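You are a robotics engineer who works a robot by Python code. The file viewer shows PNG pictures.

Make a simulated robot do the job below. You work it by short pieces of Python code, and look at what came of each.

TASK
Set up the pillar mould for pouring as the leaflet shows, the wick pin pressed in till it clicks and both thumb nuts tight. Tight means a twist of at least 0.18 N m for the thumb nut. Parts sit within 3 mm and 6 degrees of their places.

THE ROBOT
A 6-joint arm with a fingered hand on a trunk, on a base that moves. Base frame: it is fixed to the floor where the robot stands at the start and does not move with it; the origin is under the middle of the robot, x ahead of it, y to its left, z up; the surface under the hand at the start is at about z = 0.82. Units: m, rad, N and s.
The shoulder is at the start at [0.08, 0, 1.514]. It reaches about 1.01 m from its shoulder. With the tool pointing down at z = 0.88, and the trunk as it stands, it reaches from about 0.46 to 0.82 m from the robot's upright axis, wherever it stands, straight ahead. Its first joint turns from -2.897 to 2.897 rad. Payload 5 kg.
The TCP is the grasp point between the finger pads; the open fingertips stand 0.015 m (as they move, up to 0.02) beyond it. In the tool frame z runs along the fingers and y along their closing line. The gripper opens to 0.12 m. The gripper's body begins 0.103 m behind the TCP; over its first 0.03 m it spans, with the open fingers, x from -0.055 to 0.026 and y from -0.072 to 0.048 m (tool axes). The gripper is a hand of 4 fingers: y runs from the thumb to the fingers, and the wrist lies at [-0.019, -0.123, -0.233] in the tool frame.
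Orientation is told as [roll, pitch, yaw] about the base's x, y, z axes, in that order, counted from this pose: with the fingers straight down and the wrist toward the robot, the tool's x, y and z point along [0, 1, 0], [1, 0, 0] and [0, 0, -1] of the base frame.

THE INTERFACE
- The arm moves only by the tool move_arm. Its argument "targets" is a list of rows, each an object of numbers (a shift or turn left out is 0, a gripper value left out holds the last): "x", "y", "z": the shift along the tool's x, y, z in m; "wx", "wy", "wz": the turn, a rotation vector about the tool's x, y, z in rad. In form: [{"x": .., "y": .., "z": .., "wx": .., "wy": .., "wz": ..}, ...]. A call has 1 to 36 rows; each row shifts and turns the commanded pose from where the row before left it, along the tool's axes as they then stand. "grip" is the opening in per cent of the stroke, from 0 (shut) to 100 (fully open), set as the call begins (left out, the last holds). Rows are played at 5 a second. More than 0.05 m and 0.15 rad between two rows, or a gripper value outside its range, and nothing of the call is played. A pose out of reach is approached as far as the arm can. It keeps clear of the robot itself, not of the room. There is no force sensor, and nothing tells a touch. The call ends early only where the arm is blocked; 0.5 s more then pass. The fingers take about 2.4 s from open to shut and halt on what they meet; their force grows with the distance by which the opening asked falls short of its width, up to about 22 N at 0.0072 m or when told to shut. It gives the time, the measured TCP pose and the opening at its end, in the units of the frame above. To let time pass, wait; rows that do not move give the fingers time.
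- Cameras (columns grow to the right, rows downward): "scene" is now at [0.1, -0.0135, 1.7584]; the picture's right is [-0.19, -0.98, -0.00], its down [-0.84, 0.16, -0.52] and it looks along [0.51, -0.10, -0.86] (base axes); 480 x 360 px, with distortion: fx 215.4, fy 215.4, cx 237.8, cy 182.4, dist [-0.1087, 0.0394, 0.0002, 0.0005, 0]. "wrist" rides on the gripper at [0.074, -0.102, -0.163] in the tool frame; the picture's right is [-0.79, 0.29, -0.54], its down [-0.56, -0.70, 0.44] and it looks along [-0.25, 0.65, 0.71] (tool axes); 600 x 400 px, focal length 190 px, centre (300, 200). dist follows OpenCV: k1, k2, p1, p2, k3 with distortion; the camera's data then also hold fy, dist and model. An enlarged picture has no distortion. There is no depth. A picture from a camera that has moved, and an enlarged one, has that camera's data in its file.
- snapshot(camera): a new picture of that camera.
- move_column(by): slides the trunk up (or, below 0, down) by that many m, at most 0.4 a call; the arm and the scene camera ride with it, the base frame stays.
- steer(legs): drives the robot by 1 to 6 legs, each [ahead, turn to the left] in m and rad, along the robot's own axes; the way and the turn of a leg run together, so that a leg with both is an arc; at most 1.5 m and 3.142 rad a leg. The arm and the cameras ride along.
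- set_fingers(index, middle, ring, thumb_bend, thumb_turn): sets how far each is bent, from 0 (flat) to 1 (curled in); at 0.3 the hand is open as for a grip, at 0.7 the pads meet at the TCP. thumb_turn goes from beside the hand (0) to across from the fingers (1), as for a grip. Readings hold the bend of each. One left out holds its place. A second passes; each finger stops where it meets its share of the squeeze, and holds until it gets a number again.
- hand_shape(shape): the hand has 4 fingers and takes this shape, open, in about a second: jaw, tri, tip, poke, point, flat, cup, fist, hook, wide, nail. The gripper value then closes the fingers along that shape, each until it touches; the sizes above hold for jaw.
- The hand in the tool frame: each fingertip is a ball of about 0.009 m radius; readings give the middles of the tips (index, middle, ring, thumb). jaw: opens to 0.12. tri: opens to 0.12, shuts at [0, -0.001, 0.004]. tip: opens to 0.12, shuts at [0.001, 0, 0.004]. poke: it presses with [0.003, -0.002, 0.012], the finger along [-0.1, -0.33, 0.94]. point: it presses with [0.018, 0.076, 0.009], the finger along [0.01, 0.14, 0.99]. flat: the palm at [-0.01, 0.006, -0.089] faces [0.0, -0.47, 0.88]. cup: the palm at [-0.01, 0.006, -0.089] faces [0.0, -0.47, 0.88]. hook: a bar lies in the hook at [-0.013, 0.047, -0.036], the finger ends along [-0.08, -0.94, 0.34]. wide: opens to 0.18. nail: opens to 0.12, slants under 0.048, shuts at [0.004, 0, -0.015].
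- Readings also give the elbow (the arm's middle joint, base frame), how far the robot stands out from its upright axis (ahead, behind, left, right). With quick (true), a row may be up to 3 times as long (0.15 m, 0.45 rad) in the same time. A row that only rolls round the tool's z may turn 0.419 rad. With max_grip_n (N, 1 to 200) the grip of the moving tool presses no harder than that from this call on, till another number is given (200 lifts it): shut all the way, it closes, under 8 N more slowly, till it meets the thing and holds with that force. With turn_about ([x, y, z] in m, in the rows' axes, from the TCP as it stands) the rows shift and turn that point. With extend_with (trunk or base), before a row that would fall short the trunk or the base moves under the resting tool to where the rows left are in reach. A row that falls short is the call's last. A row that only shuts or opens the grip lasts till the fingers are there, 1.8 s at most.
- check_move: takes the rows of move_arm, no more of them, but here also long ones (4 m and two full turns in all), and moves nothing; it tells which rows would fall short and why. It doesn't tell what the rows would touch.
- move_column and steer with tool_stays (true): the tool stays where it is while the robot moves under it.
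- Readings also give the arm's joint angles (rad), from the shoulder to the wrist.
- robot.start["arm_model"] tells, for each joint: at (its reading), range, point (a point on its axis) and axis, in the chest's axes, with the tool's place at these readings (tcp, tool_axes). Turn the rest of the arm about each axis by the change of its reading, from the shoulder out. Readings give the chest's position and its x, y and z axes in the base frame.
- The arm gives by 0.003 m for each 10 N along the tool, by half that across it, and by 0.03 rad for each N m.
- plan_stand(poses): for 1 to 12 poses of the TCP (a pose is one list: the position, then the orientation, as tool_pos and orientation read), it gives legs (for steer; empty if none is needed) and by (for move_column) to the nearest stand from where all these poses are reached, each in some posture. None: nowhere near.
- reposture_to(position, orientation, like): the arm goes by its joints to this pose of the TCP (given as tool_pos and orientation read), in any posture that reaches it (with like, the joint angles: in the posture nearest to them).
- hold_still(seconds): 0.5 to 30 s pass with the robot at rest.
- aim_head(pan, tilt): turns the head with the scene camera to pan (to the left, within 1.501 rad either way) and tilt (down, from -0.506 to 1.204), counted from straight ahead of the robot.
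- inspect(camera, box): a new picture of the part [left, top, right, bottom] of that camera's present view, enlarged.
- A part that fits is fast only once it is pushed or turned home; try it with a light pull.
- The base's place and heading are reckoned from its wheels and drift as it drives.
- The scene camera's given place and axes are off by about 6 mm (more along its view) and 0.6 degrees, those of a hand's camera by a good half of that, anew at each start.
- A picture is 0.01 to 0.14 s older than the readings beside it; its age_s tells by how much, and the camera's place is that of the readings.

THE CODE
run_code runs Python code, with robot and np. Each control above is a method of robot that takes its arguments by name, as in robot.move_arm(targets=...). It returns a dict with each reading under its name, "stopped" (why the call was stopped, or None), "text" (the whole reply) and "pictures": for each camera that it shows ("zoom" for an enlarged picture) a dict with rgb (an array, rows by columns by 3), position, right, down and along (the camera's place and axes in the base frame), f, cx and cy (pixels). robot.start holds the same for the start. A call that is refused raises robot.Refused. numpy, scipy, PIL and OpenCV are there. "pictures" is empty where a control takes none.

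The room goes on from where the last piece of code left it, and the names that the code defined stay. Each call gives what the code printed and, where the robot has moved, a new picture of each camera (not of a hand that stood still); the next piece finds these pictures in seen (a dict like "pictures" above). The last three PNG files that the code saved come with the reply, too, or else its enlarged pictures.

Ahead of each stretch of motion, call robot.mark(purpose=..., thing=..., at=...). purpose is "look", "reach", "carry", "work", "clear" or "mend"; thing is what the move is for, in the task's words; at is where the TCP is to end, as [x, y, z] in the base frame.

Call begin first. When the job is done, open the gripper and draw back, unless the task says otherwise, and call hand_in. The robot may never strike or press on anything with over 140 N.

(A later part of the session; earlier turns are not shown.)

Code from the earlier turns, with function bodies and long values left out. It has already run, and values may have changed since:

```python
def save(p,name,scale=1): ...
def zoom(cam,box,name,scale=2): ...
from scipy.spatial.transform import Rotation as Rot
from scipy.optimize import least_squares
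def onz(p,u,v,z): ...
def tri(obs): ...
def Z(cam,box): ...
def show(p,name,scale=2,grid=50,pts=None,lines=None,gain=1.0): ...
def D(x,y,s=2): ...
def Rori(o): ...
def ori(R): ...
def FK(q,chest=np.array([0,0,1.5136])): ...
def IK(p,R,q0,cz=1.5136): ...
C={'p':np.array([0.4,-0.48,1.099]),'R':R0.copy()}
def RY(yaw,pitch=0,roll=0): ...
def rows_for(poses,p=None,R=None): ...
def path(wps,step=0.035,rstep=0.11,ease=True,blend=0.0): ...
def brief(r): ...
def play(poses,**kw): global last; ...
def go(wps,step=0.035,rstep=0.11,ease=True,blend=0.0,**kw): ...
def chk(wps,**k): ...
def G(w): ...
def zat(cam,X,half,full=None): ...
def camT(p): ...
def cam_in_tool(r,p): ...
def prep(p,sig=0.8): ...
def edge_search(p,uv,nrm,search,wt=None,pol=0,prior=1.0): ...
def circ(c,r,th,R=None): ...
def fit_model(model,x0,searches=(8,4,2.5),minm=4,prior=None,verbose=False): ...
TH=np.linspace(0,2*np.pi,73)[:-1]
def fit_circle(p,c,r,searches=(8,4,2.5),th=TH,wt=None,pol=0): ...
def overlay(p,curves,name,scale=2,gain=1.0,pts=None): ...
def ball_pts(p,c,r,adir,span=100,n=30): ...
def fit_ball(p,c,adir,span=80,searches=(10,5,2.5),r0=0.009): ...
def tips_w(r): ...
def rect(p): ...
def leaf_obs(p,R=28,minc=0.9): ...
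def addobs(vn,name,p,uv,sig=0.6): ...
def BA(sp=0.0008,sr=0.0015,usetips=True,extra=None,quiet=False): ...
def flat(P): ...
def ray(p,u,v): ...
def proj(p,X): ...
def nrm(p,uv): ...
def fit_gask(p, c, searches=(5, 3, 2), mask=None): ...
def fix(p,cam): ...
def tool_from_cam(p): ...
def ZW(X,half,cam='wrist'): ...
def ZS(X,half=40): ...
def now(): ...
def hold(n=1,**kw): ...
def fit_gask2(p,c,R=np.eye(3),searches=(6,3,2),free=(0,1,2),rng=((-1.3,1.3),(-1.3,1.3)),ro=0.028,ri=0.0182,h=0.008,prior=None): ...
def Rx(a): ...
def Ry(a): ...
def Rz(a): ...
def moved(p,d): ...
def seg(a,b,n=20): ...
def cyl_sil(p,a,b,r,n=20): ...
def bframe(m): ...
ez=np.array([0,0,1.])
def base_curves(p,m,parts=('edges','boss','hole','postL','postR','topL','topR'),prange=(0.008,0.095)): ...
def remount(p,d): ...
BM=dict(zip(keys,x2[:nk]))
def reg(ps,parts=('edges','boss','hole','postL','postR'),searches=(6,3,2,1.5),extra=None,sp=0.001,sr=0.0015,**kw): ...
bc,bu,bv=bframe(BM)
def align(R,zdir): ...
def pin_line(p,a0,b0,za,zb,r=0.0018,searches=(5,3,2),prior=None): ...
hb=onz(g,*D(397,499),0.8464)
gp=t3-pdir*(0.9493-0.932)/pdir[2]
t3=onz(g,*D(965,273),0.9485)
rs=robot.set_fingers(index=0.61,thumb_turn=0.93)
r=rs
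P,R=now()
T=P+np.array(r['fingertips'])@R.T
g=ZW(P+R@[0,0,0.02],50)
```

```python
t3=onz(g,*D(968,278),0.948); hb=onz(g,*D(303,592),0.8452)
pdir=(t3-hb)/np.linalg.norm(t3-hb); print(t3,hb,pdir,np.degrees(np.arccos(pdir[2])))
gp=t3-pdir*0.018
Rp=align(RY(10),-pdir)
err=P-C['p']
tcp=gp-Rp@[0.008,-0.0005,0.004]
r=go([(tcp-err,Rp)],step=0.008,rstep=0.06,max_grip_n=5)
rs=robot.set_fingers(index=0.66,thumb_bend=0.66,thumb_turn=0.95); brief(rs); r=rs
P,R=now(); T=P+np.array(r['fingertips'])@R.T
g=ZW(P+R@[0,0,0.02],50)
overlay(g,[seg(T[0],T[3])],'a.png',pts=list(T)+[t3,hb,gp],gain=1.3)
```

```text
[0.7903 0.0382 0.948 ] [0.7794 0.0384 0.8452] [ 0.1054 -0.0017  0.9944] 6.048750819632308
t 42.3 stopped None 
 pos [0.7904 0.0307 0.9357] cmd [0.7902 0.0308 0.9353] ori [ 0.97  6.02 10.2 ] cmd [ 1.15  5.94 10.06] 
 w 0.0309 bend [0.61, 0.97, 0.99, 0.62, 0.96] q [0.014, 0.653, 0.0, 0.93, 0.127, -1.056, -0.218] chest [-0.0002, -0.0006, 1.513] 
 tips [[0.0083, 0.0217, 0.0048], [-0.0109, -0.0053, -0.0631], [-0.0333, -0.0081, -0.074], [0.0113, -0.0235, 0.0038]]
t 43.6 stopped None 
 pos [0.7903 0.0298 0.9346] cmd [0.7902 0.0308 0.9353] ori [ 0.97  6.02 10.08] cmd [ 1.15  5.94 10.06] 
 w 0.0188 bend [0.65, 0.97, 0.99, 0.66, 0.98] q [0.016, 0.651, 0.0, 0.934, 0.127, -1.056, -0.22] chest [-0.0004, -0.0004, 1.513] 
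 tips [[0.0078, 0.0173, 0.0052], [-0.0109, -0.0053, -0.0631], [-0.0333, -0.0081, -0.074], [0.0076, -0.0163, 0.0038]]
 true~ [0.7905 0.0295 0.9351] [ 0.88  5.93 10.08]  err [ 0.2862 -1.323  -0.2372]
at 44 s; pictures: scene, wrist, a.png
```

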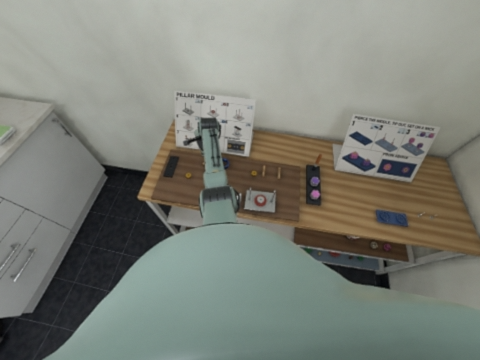

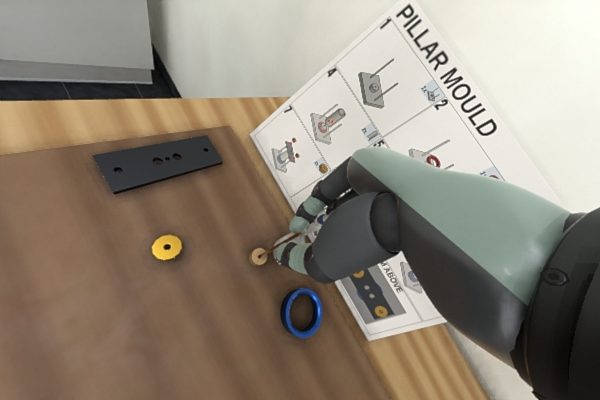

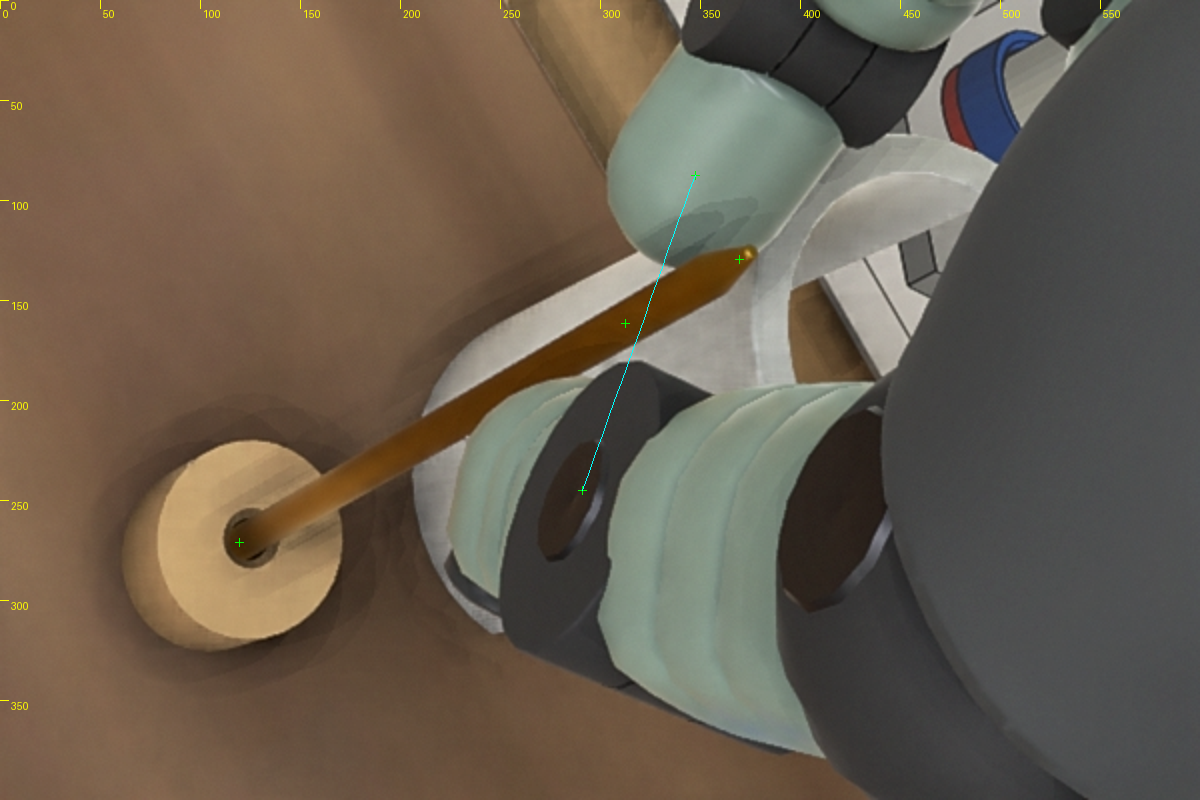

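```python
t3=onz(g,*D(749,253),0.949); hb=onz(g,*D(251,538),0.8462)
pdir=(t3-hb)/np.linalg.norm(t3-hb); off_=R.T@(t3-pdir*0.019-P); print(off_,R.T@pdir)
if abs(off_[0]-0.0077)<0.0012:
    rs=robot.set_fingers(index=0.705,thumb_bend=0.705); brief(rs); r=rs
    P,R=now(); T=P+np.array(r['fingertips'])@R.T
    g=ZW(P+R@[0,0,0.02],50)
    overlay(g,[seg(T[0],T[3])],'a.png',pts=list(T)+[t3,hb],gain=1.3)
```

```text
[0.0086 0.0004 0.0051] [ 0.0005 -0.0033 -0.9999]
t 44.8 stopped None 
 pos [0.7903 0.0298 0.9347] cmd [0.7902 0.0308 0.9353] ori [ 0.97  6.02 10.08] cmd [ 1.15  5.94 10.06] 
 w 0.0074 bend [0.69, 0.97, 0.99, 0.71, 0.99] q [0.016, 0.651, 0.0, 0.934, 0.127, -1.056, -0.22] chest [-0.0004, -0.0004, 1.513] 
 tips [[0.0078, 0.0116, 0.0056], [-0.0109, -0.0053, -0.0631], [-0.0333, -0.0081, -0.074], [0.0077, -0.0109, 0.003]]
 true~ [0.7905 0.0295 0.9352] [ 0.88  5.93 10.08]  err [ 0.2862 -1.323  -0.1372]
at 45 s; pictures: scene, wrist, a.png
```

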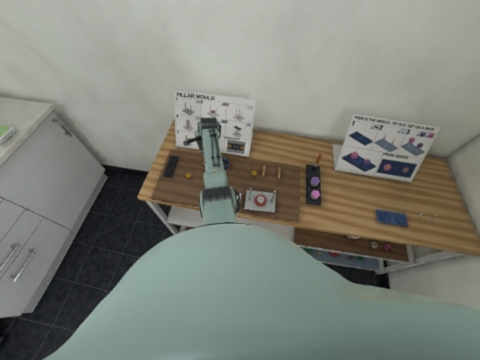

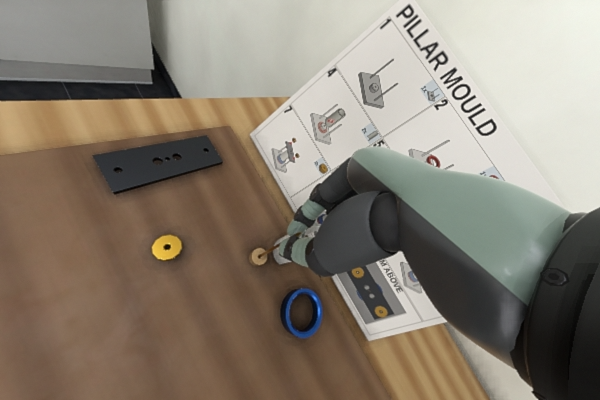

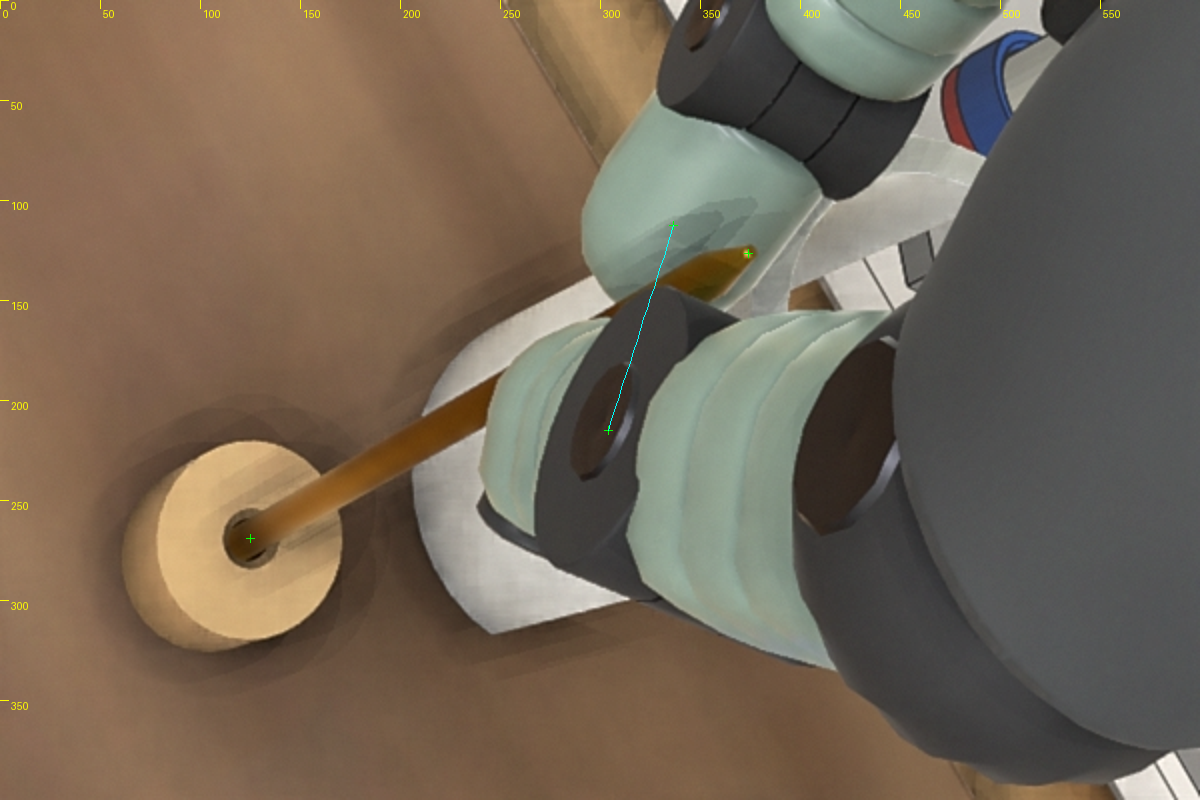

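```python
rs=robot.set_fingers(index=0.725,thumb_bend=0.725); brief(rs); r=rs
P,R=now(); T=P+np.array(r['fingertips'])@R.T
g=ZW(P+R@[0,0,0.02],50)
overlay(g,[seg(T[0],T[3])],'a.png',pts=list(T)+[t3,hb],gain=1.3)
```

```text
t 45.7 stopped None 
 pos [0.7903 0.0298 0.9347] cmd [0.7902 0.0308 0.9353] ori [ 0.97  5.9  10.08] cmd [ 1.15  5.94 10.06] 
 w 0.0038 bend [0.69, 0.97, 0.99, 0.71, 0.98] q [0.016, 0.649, 0.0, 0.934, 0.127, -1.056, -0.22] chest [-0.0003, -0.0004, 1.513] 
 tips [[0.0064, 0.0096, 0.0047], [-0.0109, -0.0053, -0.0631], [-0.0333, -0.0081, -0.074], [0.0079, -0.0093, 0.0029]]
 true~ [0.7905 0.0295 0.9351] [ 0.88  5.91 10.08]  err [ 0.331  -1.3186 -0.2055]
at 46 s; pictures: scene, wrist, a.png
```

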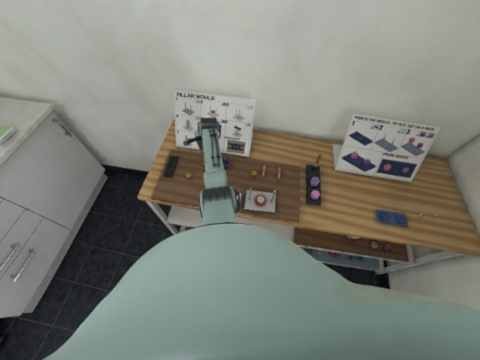

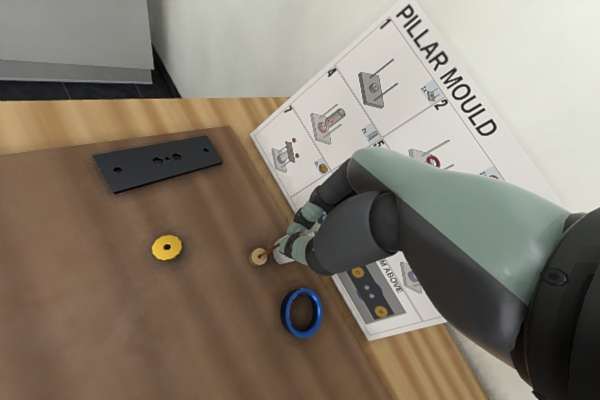

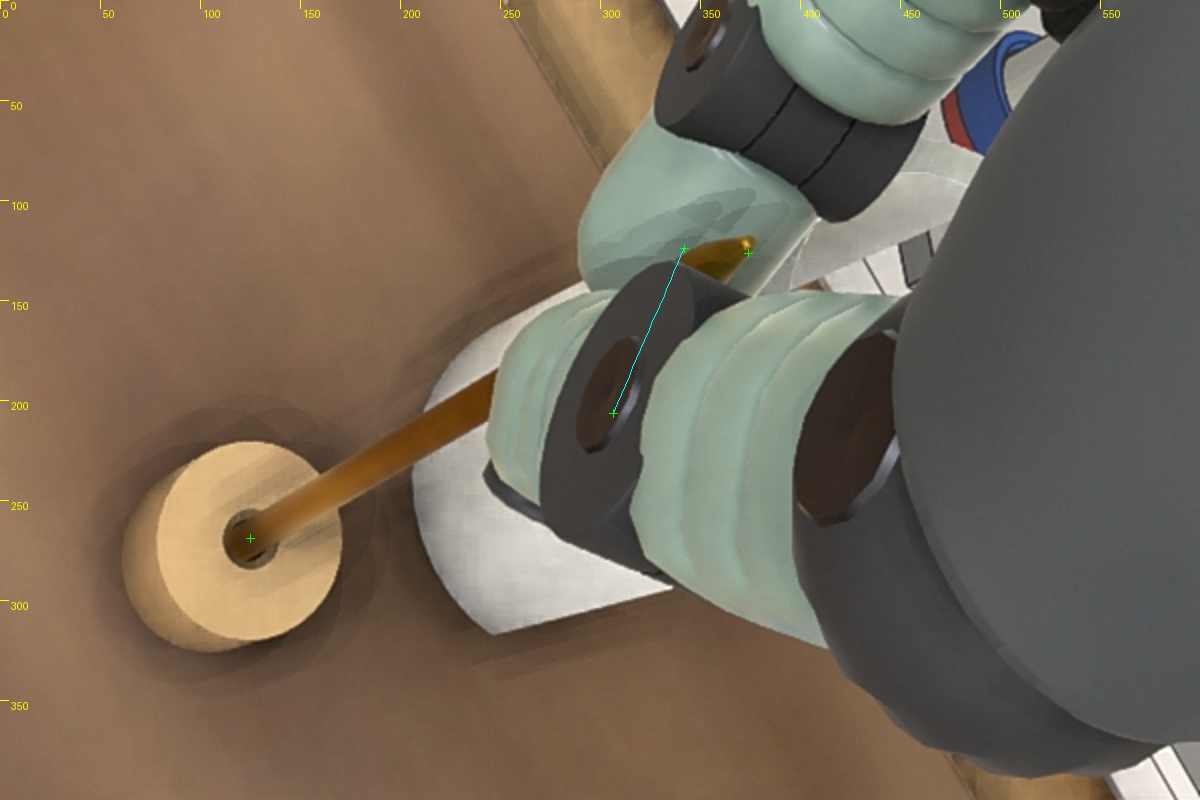

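```python
rs=robot.set_fingers(index=0.735,thumb_bend=0.735); brief(rs); r=rs
P,R=now(); T=P+np.array(r['fingertips'])@R.T
g=ZW(P+R@[0,0,0.02],50)
overlay(g,[seg(T[0],T[3])],'a.png',pts=list(T)+[t3,hb],gain=1.3)
```

```text
t 46.6 stopped None 
 pos [0.7903 0.0298 0.9345] cmd [0.7902 0.0308 0.9353] ori [ 0.97  5.9  10.08] cmd [ 1.15  5.94 10.06] 
 w 0.0037 bend [0.68, 0.97, 0.99, 0.71, 0.98] q [0.016, 0.649, 0.0, 0.934, 0.127, -1.056, -0.22] chest [-0.0003, -0.0004, 1.513] 
 tips [[0.008, 0.0113, 0.0038], [-0.0109, -0.0053, -0.0631], [-0.0333, -0.0081, -0.074], [0.0085, -0.008, 0.003]]
 true~ [0.7904 0.0295 0.9349] [ 0.87  5.91 10.08]  err [ 0.2553 -1.323  -0.4055]
at 47 s; pictures: scene, wrist, a.png
```

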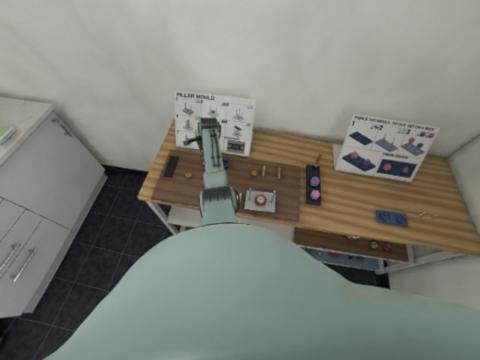

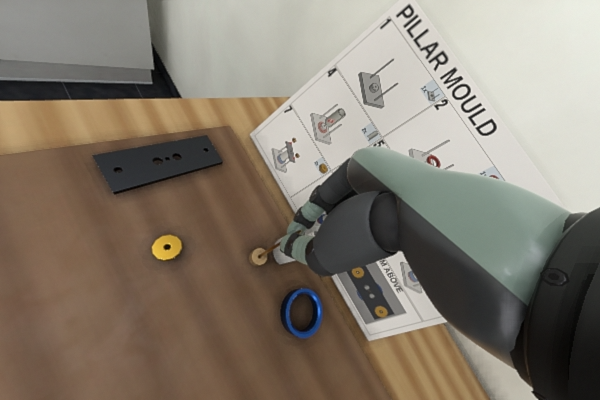

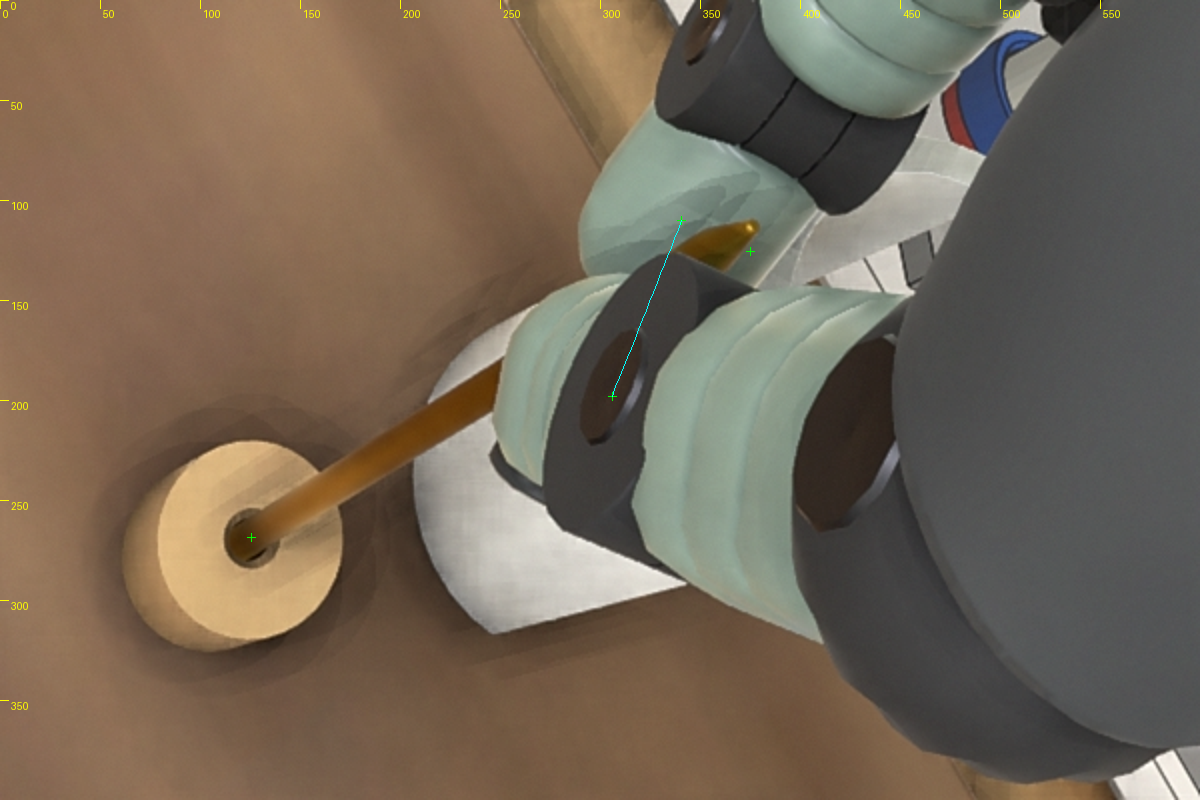

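```python
robot.mark(purpose='carry',thing='wick pin',at=[0.515,-0.205,0.95])
r=go([(C['p']+0.008*pdir,Rp)],step=0.004,ease=False)
P,R=now(); T=P+np.array(r['fingertips'])@R.T
g=ZW(P+R@[0,0,0.02],50)
overlay(g,[seg(T[0],T[3])],'a.png',pts=list(T)+[t3,hb],gain=1.3)
```

```text
t 47.4 stopped None 
 pos [0.7914 0.03   0.9442] cmd [0.791  0.0309 0.9433] ori [ 0.86  5.9  10.08] cmd [ 1.15  5.94 10.06] 
 w 0.0037 bend [0.67, 0.97, 0.99, 0.71, 0.98] q [0.016, 0.651, 0.0, 0.955, 0.126, -1.077, -0.216] chest [-0.0004, -0.0004, 1.513] 
 tips [[0.0073, 0.0108, 0.0061], [-0.0109, -0.0053, -0.0631], [-0.0333, -0.0081, -0.074], [0.0085, -0.008, 0.003]]
 true~ [0.7918 0.0284 0.9433] [ 0.88  5.82 10.1 ]  err [ 0.7839 -2.446   0.0457]
at 47 s; pictures: scene, wrist, a.png
```

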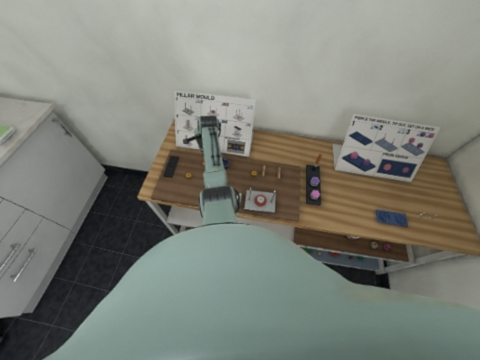

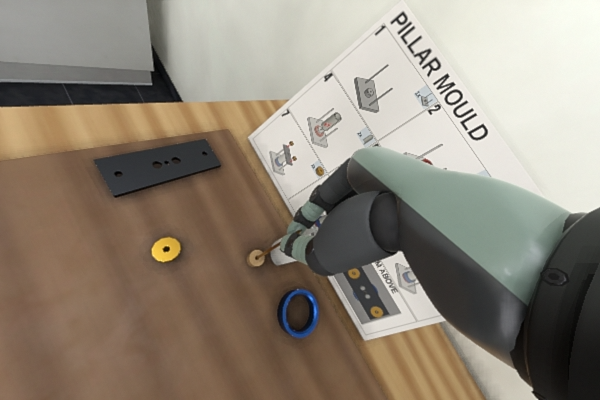

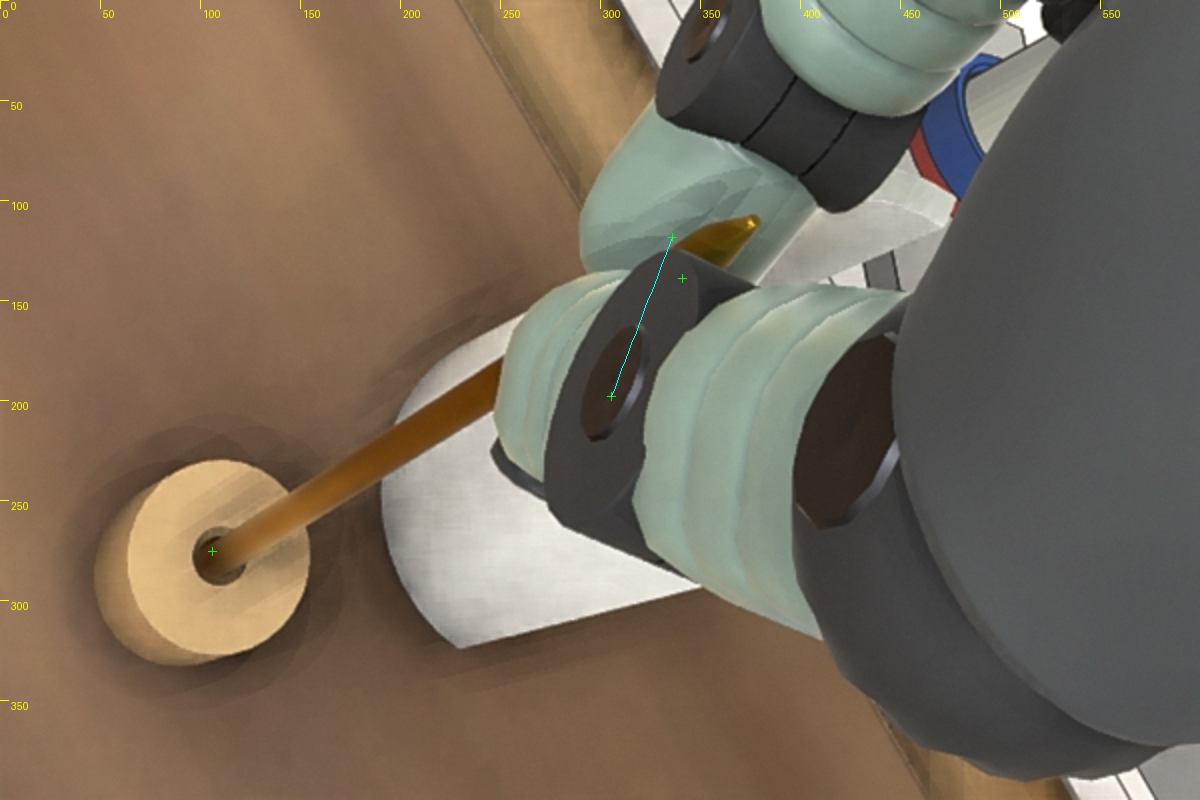

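```python
Rq=RY(20)
tip_t=np.array([0.008,0.001,0.101])
goal=bc+[0,0,BM['hb']+0.016]-Rq@tip_t
p1=C['p']+0.018*pdir
r=go([(p1,Rp)],step=0.008,ease=False)
r=go([((0.775,0.015,0.99),RY(11)),((0.60,-0.215,0.995),Rq),(goal,Rq)],step=0.022,rstep=0.04,blend=0.02)
P,R=now(); T=P+np.array(r['fingertips'])@R.T
g=ZW(P+R@[0,0,0.06],50); b=ZW(bc+[0,0,0.03],110)
d=reg(b,parts=('edges','boss','postL')); g=moved(g,d)
overlay(g,base_curves(g,BM,('boss','hole')),'a.png',pts=list(T+d[:3])+[P+d[:3]+R@tip_t],gain=1.2)
s=ZS(bc+[0,0,0.05],40); ds=reg(s,parts=('eL','eN','boss','postL'),sp=0.002,sr=0.002); s=moved(s,ds)
overlay(s,base_curves(s,BM,('boss','hole')),'b.png',pts=[P+d[:3]+R@tip_t],gain=1.2)
```

```text
t 48.3 stopped None 
 pos [0.7938 0.03   0.9611] cmd [0.7928 0.0309 0.9612] ori [ 0.86  5.9  10.08] cmd [ 1.15  5.94 10.06] 
 w 0.0035 bend [0.67, 0.97, 0.99, 0.71, 0.98] q [0.016, 0.656, 0.0, 0.998, 0.122, -1.124, -0.209] chest [-0.0004, -0.0004, 1.513] 
 tips [[0.0083, 0.0119, 0.0063], [-0.0109, -0.0053, -0.0631], [-0.0333, -0.0081, -0.074], [0.0094, -0.0062, 0.0017]]
t 53.1 stopped None 
 pos [ 0.5167 -0.2058  0.9807] cmd [ 0.5164 -0.2049  0.9818] ori [ 0.06 -0.17 19.65] cmd [ 0.  0. 20.] 
 w 0.0035 bend [0.67, 0.97, 0.99, 0.71, 0.98] q [0.682, 0.136, 0.0, 1.838, 0.545, -1.599, -0.904] chest [-0.0006, -0.0004, 1.513] 
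 tips [[0.0083, 0.0119, 0.0063], [-0.0109, -0.0053, -0.0631], [-0.0333, -0.0081, -0.074], [0.0094, -0.0062, 0.0017]]
 true~ [ 0.5167 -0.2068  0.9816] [ 0.19 -0.16 19.74]  err [ 0.3639 -1.958  -0.2124]
 reg [0.13 0.71 0.   0.28 0.81 0.96] 0.16 225
 reg [ 5.52 -0.14 -0.47 -0.26  4.65  0.31] 0.16 171
at 53 s; pictures: scene, wrist, a.png, b.png
```

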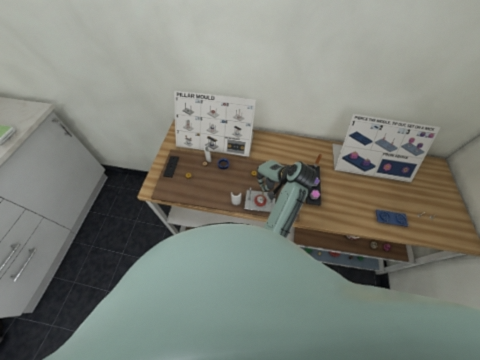

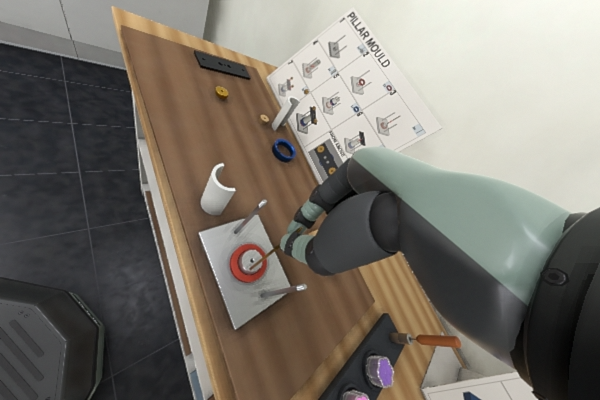

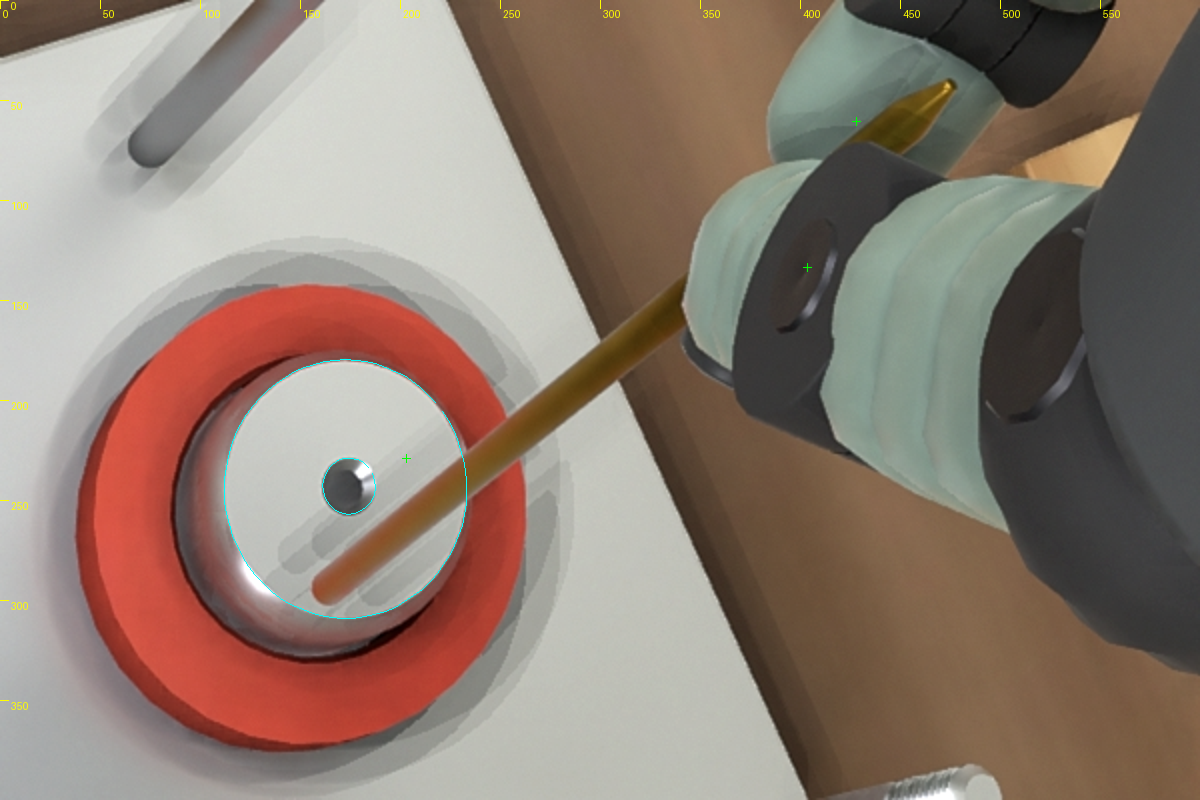

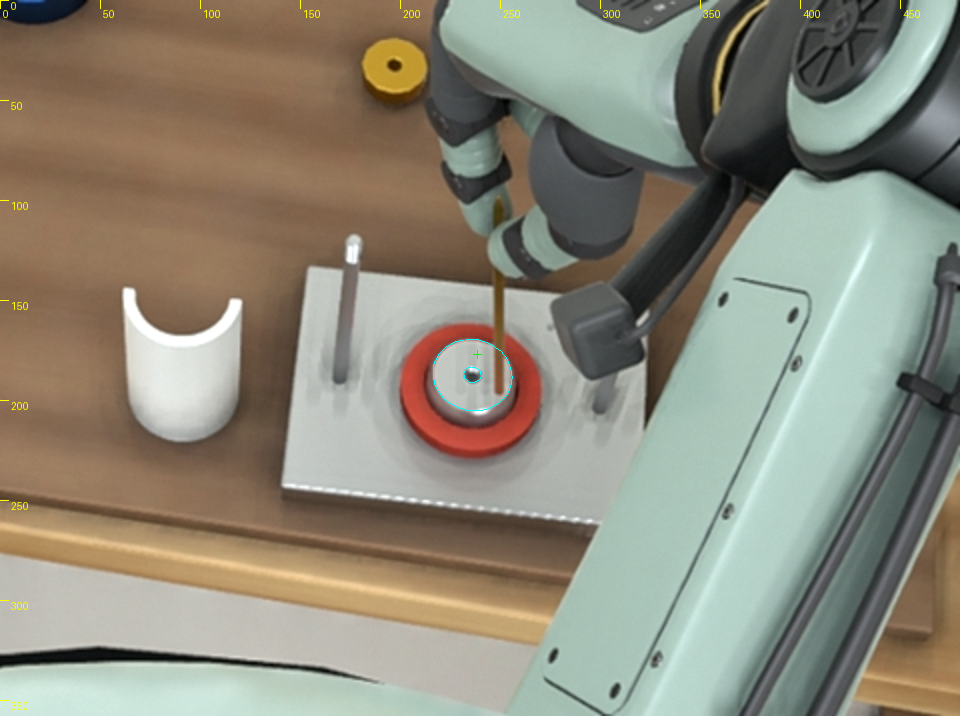

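```python
top,e1=tri([(g,*D(951,85)),(s,*D(498,198))]); bot,e2=tri([(g,*D(328,588)),(s,*D(499,391))]); print(top,e1,bot,e2,np.linalg.norm(top-bot))
Pw=P+d[:3]; Tw=T+d[:3]; pc=(Tw[0]+Tw[3])/2
ax=(top-bot)/np.linalg.norm(top-bot); print(ax,'pinch',pc,'dist',np.cross(pc-bot,ax),'below top',(top-pc)@ax)
print(ray(g,*D(328,588))[1],ray(s,*D(499,391))[1])
def fit_pin(views,top,bot,pinch=None,L=None,rng=(0.004,0.07),searches=(3,2,1.5)):
    # views: (pic, top px or None, bottom px or None)
    x=np.r_[top,bot]
    for sr in searches:
        obs=[]
        def cur(x,p):
            a=(x[:3]-x[3:]); a=a/np.linalg.norm(a); return cyl_sil(p,x[3:]+a*rng[0],x[3:]+a*rng[1],0.0019)
        for p,_,_ in views:
            for X in cur(x,p):
                uv=proj(p,X); t=uv[-1]-uv[0]; t/=np.linalg.norm(t); n=np.tile([t[1],-t[0]],(len(uv),1)); e,m=edge_search(p,uv,n,sr); obs.append((e,n,m>4))
        def f(x):
            r=[];k=0
            for p,tp,bp in views:
                for X in cur(x,p):
                    e,n,ok=obs[k];k+=1; r.append((((proj(p,X)-e)*n).sum(1)*0.5)[ok])
                if tp is not None: r.append(proj(p,x[:3])-D(*tp))
                if bp is not None: r.append((proj(p,x[3:])-D(*bp))*0.7)
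            a=x[:3]-x[3:]; l=np.linalg.norm(a); a=a/l
            if L: r.append([(l-L)/0.001*0.5])
            if pinch is not None: r.append(np.cross(pinch-x[3:],a)/0.0012*0.5)
            return np.concatenate(r)
        so=least_squares(f,x,loss='soft_l1',f_scale=0.5,x_scale=1e-3); x=so.x
    a=x[:3]-x[3:]; l=np.linalg.norm(a); print(' top',x[:3],'bot',x[3:],'len',round(l,4),'axis',a/l,'bot-hole',(x[3:]-bc-[0,0,BM['hb']])*1000,'sd',(np.sqrt(np.diag(np.linalg.inv(so.jac.T@so.jac)))*500).round(2))
    return x[:3],x[3:]
views=[(g,(951,85),(328,588)),(s,(498,198),(499,391))]
top,bot=fit_pin(views,top,bot)
top,bot=fit_pin(views,top,bot,pinch=pc,L=0.1155)
overlay(g,cyl_sil(g,bot,top,0.0019)+[circ(bot,0.0019,TH)],'a.png',pts=[top,bot,pc])
```

```text
[ 0.5191 -0.1947  0.9962] [0.0001, 0.0001] [ 0.4983 -0.202   0.8813] [0.0001, 0.0001] 0.11701408004888975
[0.1777 0.0624 0.9821] pinch [ 0.5166 -0.1968  0.9776] dist [-0.0009 -0.0008  0.0002] below top 0.018905018074369923
[ 0.3598 -0.1142 -0.926 ] [ 0.4007 -0.1923 -0.8958]
 top [ 0.5194 -0.1948  0.996 ] bot [ 0.4988 -0.2022  0.8798] len 0.1182 axis [0.1738 0.0627 0.9828] bot-hole [-15.7468  -5.1969  15.057 ] sd [1.04 0.24 1.27 0.92 0.31 2.36]
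 top [ 0.5201 -0.1949  0.9952] bot [ 0.4981 -0.202   0.8817] len 0.1158 axis [0.1895 0.0607 0.98  ] bot-hole [-16.4645  -4.9587  16.9183] sd [0.72 0.17 0.87 0.47 0.16 1.14]
at 53 s; pictures: a.png
```

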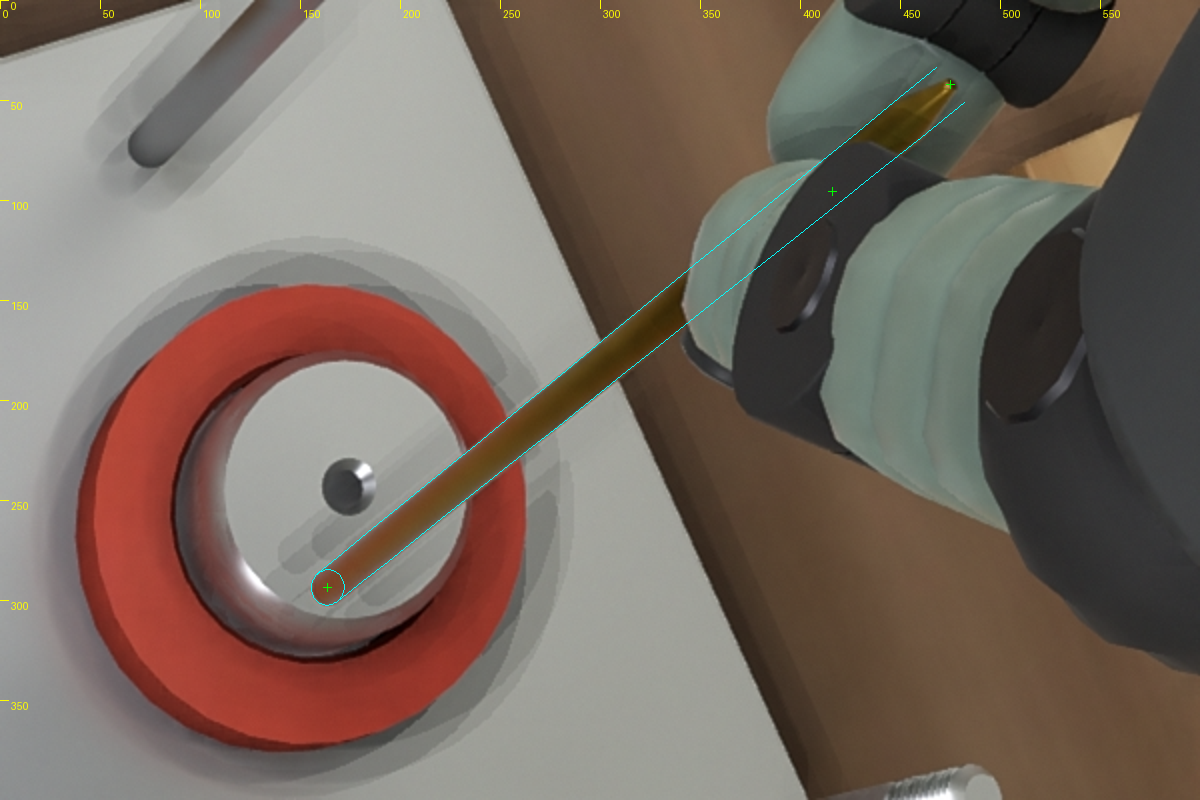

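```python
def rot_to(a,b):
    a=a/np.linalg.norm(a);b=np.array(b,float)/np.linalg.norm(b); v=np.cross(a,b); s=np.linalg.norm(v); return Rot.from_rotvec(v/(s+1e-12)*np.arctan2(s,a@b)).as_matrix()
def carry_pose(Pw,pt,newpt,Q):
    """command pose so that held point pt (hand truly at Pw) goes to newpt while the hand turns by Q"""
    Pn=newpt-Q@(pt-Pw); return C['p']+(Pn-Pw),Q@C['R']
hole=bc+[0,0,BM['hb']]
top=np.array([0.5198,-0.1949,0.9956]);bot=np.array([0.4984,-0.2021,0.8810])
Q=rot_to(top-bot,ez)
r=go([carry_pose(Pw,bot,hole+[0,0,0.006],Q)],step=0.004,rstep=0.04)
def look2(X,hw=50):
    global P,R,T,g,s,d,ds,Pw,Tw,b
    P,R=now(); T=P+np.array(last['fingertips'])@R.T
    g=ZW(X,hw); b=ZW(bc+[0,0,0.03],120)
    d=reg(b,parts=('edges','boss','postL')); g=moved(g,d); b=moved(b,d)
    s=ZS(bc+[0,0,0.05],40); ds=reg(s,parts=('eL','eN','boss','postL'),sp=0.004,sr=0.004); s=moved(s,ds)
    Pw=P+d[:3]; Tw=T+d[:3]
look2(hole+[0,0,0.05],55)
overlay(g,base_curves(g,BM,('boss','hole')),'a.png',pts=[hole+[0,0,0.006],hole+[0,0,0.1225]],gain=1.2)
overlay(s,base_curves(s,BM,('boss','hole')),'b.png',pts=[hole+[0,0,0.006],hole+[0,0,0.1225]],gain=1.2)
```

```text
t 54.7 stopped None 
 pos [ 0.515  -0.2065  0.9721] cmd [ 0.5138 -0.2061  0.9728] ori [ -0.4  -11.06  19.88] cmd [ -0.28 -11.14  20.03] 
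 w 0.0035 bend [0.67, 0.97, 0.99, 0.71, 0.98] q [0.775, 0.061, 0.0, 1.822, 0.737, -1.463, -1.042] chest [-0.0004, -0.0006, 1.513] 
 tips [[0.0083, 0.0119, 0.0063], [-0.0109, -0.0053, -0.0631], [-0.0333, -0.0081, -0.074], [0.0094, -0.0062, 0.0017]]
 true~ [ 0.5145 -0.2066  0.9736] [ -0.36 -11.31  19.83]  err [ 0.61   -0.507   0.7984]
 reg [ 0.83  0.19 -0.43  0.08  4.34  0.77] 0.17 219
 reg [10.33 -1.7   1.08  0.83  9.77  1.34] 0.15 174
at 55 s; pictures: scene, wrist, a.png, b.png
```

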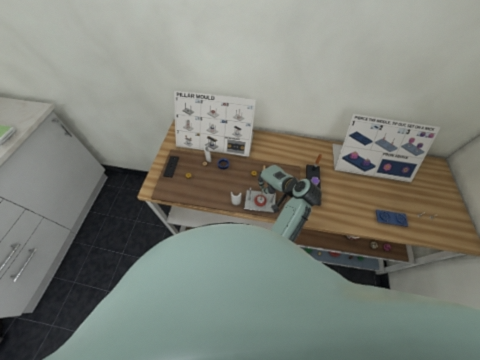

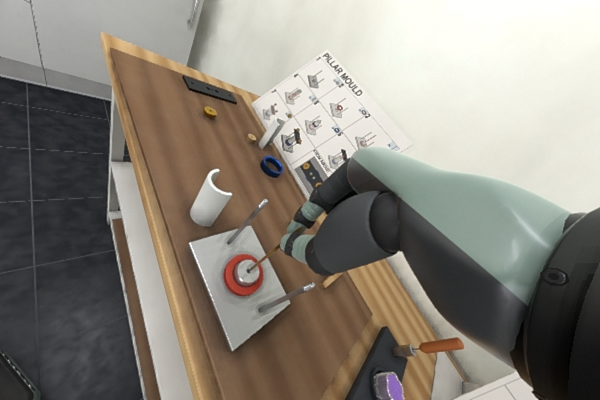

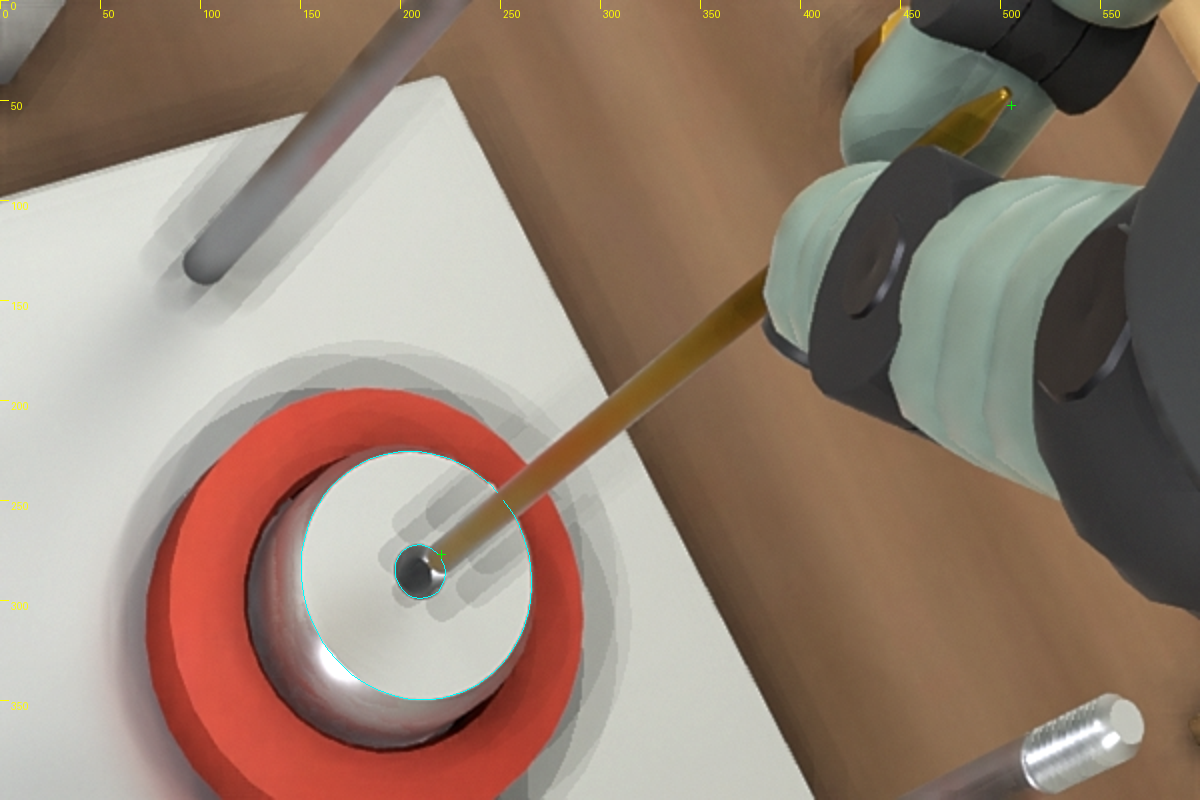

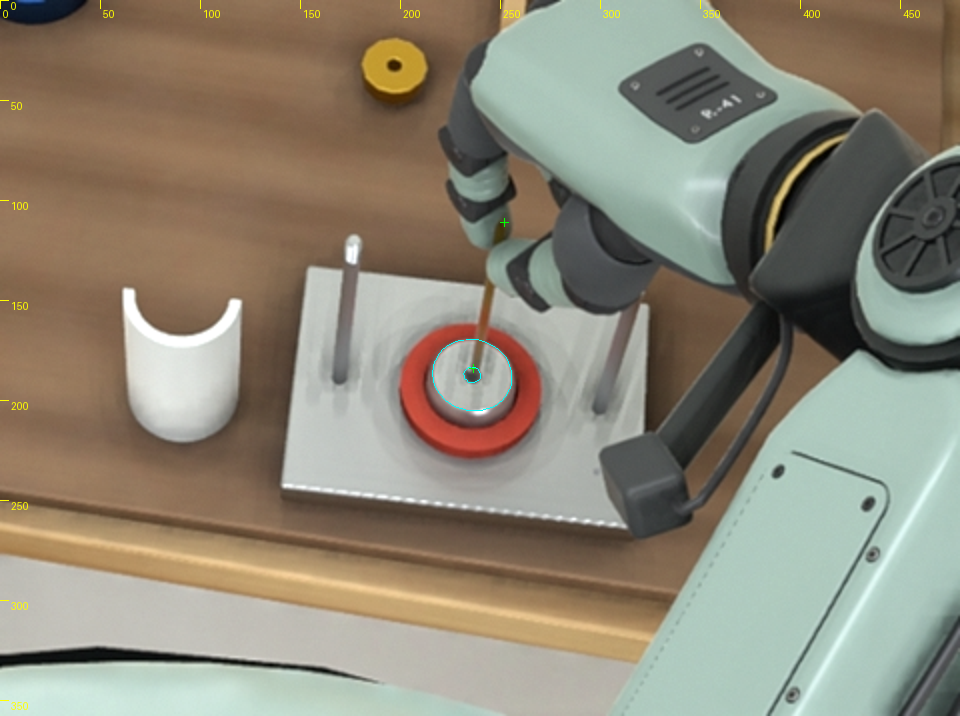

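```python
pc=(Tw[0]+Tw[3])/2
views=[(g,(1005,94),(440,560)),(s,(502,219),None)]
top,bot=fit_pin(views,hole+[0,0,0.1225],hole+[0,0,0.006],rng=(0.006,0.06))
top,bot=fit_pin(views,top,bot,pinch=pc,L=0.1165,rng=(0.006,0.06))
g2=moved(ZW(hole,25),d); overlay(g2,[circ(bot,0.0019,TH),circ(hole,BM['rh'],TH)],'a.png',pts=[bot])
```

```text
top [ 0.5168 -0.1961  0.9857] bot [ 0.5136 -0.1971  0.8712] len 0.1145 axis [0.0278 0.0087 0.9996] bot-hole [-0.938  -0.1197  6.4804] sd [0.83 0.13 0.72 0.73 0.12 1.25]
 top [ 0.5162 -0.1961  0.9863] bot [ 0.5142 -0.1972  0.8702] len 0.1161 axis [0.0169 0.0097 0.9998] bot-hole [-0.342  -0.1748  5.4431] sd [0.73 0.13 0.62 0.5  0.09 0.82]
at 55 s; pictures: a.png
```

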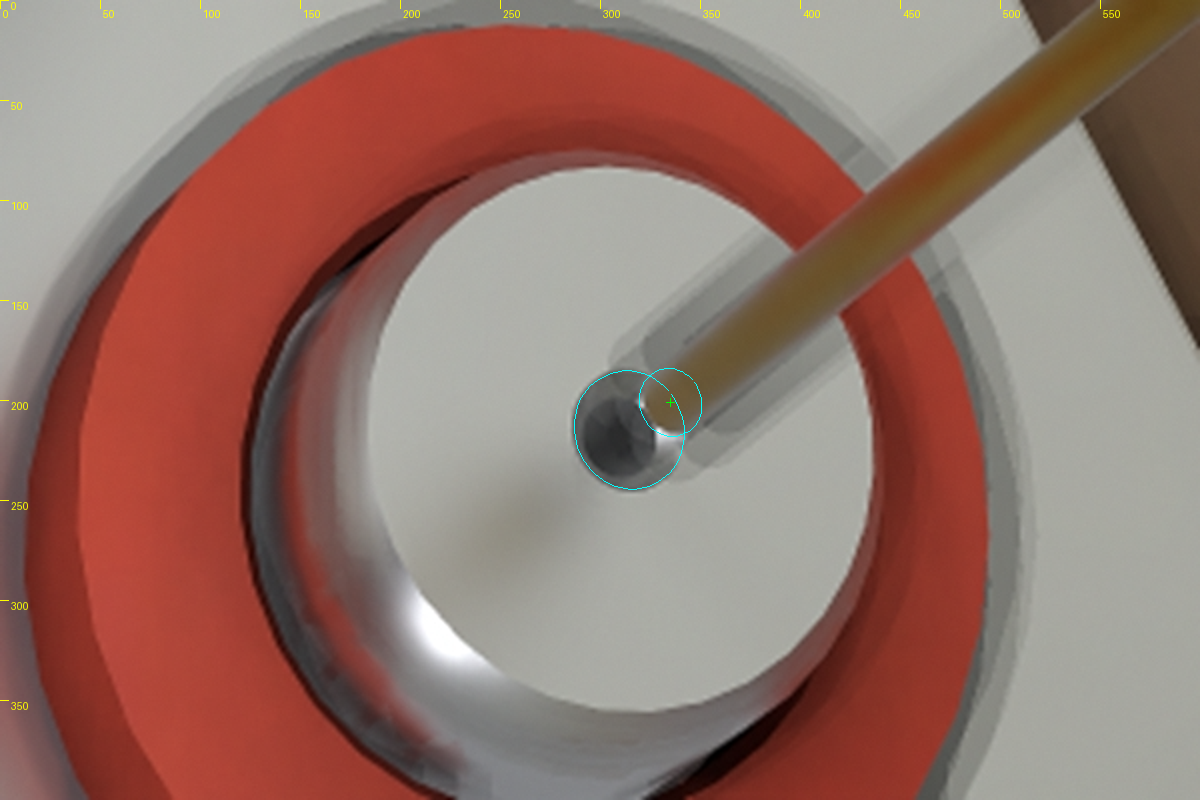

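```python
Q=rot_to(top-bot,ez)
pn,Rn=carry_pose(Pw,bot,hole+[0.0002,0,0.003],Q)
r=play([(pn,Rn)]+[(pn+[0,0,-dz],Rn) for dz in (0.002,0.004,0.0065,0.009)])
look2(hole+[0,0,0.045],55)
overlay(g,base_curves(g,BM,('boss','hole')),'a.png',pts=[hole+[0,0,0.1162-0.006]],gain=1.2)
overlay(s,base_curves(s,BM,('boss','hole')),'b.png',pts=[hole+[0,0,0.1162-0.006]],gain=1.2)
```

```text
t 56.1 stopped None 
 pos [ 0.5127 -0.2067  0.9601] cmd [ 0.5126 -0.2069  0.9612] ori [ -0.06 -12.26  19.77] cmd [ -0.08 -12.24  19.99] 
 w 0.0035 bend [0.67, 0.97, 0.99, 0.72, 0.98] q [0.791, 0.051, 0.0, 1.789, 0.766, -1.433, -1.082] chest [-0.0004, -0.0005, 1.513] 
 tips [[0.0083, 0.0119, 0.0063], [-0.0109, -0.0053, -0.0631], [-0.0333, -0.0081, -0.074], [0.0094, -0.0062, 0.0017]]
 true~ [ 0.5134 -0.2078  0.9595] [ -0.03 -12.4   19.81]  err [ 0.7512 -0.908  -1.7517]
 reg [-0.62  0.72  1.07 -0.37  1.14 -0.09] 0.15 219
 reg [ 8.11 -1.09 -0.    0.14  7.33  1.27] 0.16 173
at 56 s; pictures: scene, wrist, a.png, b.png
```

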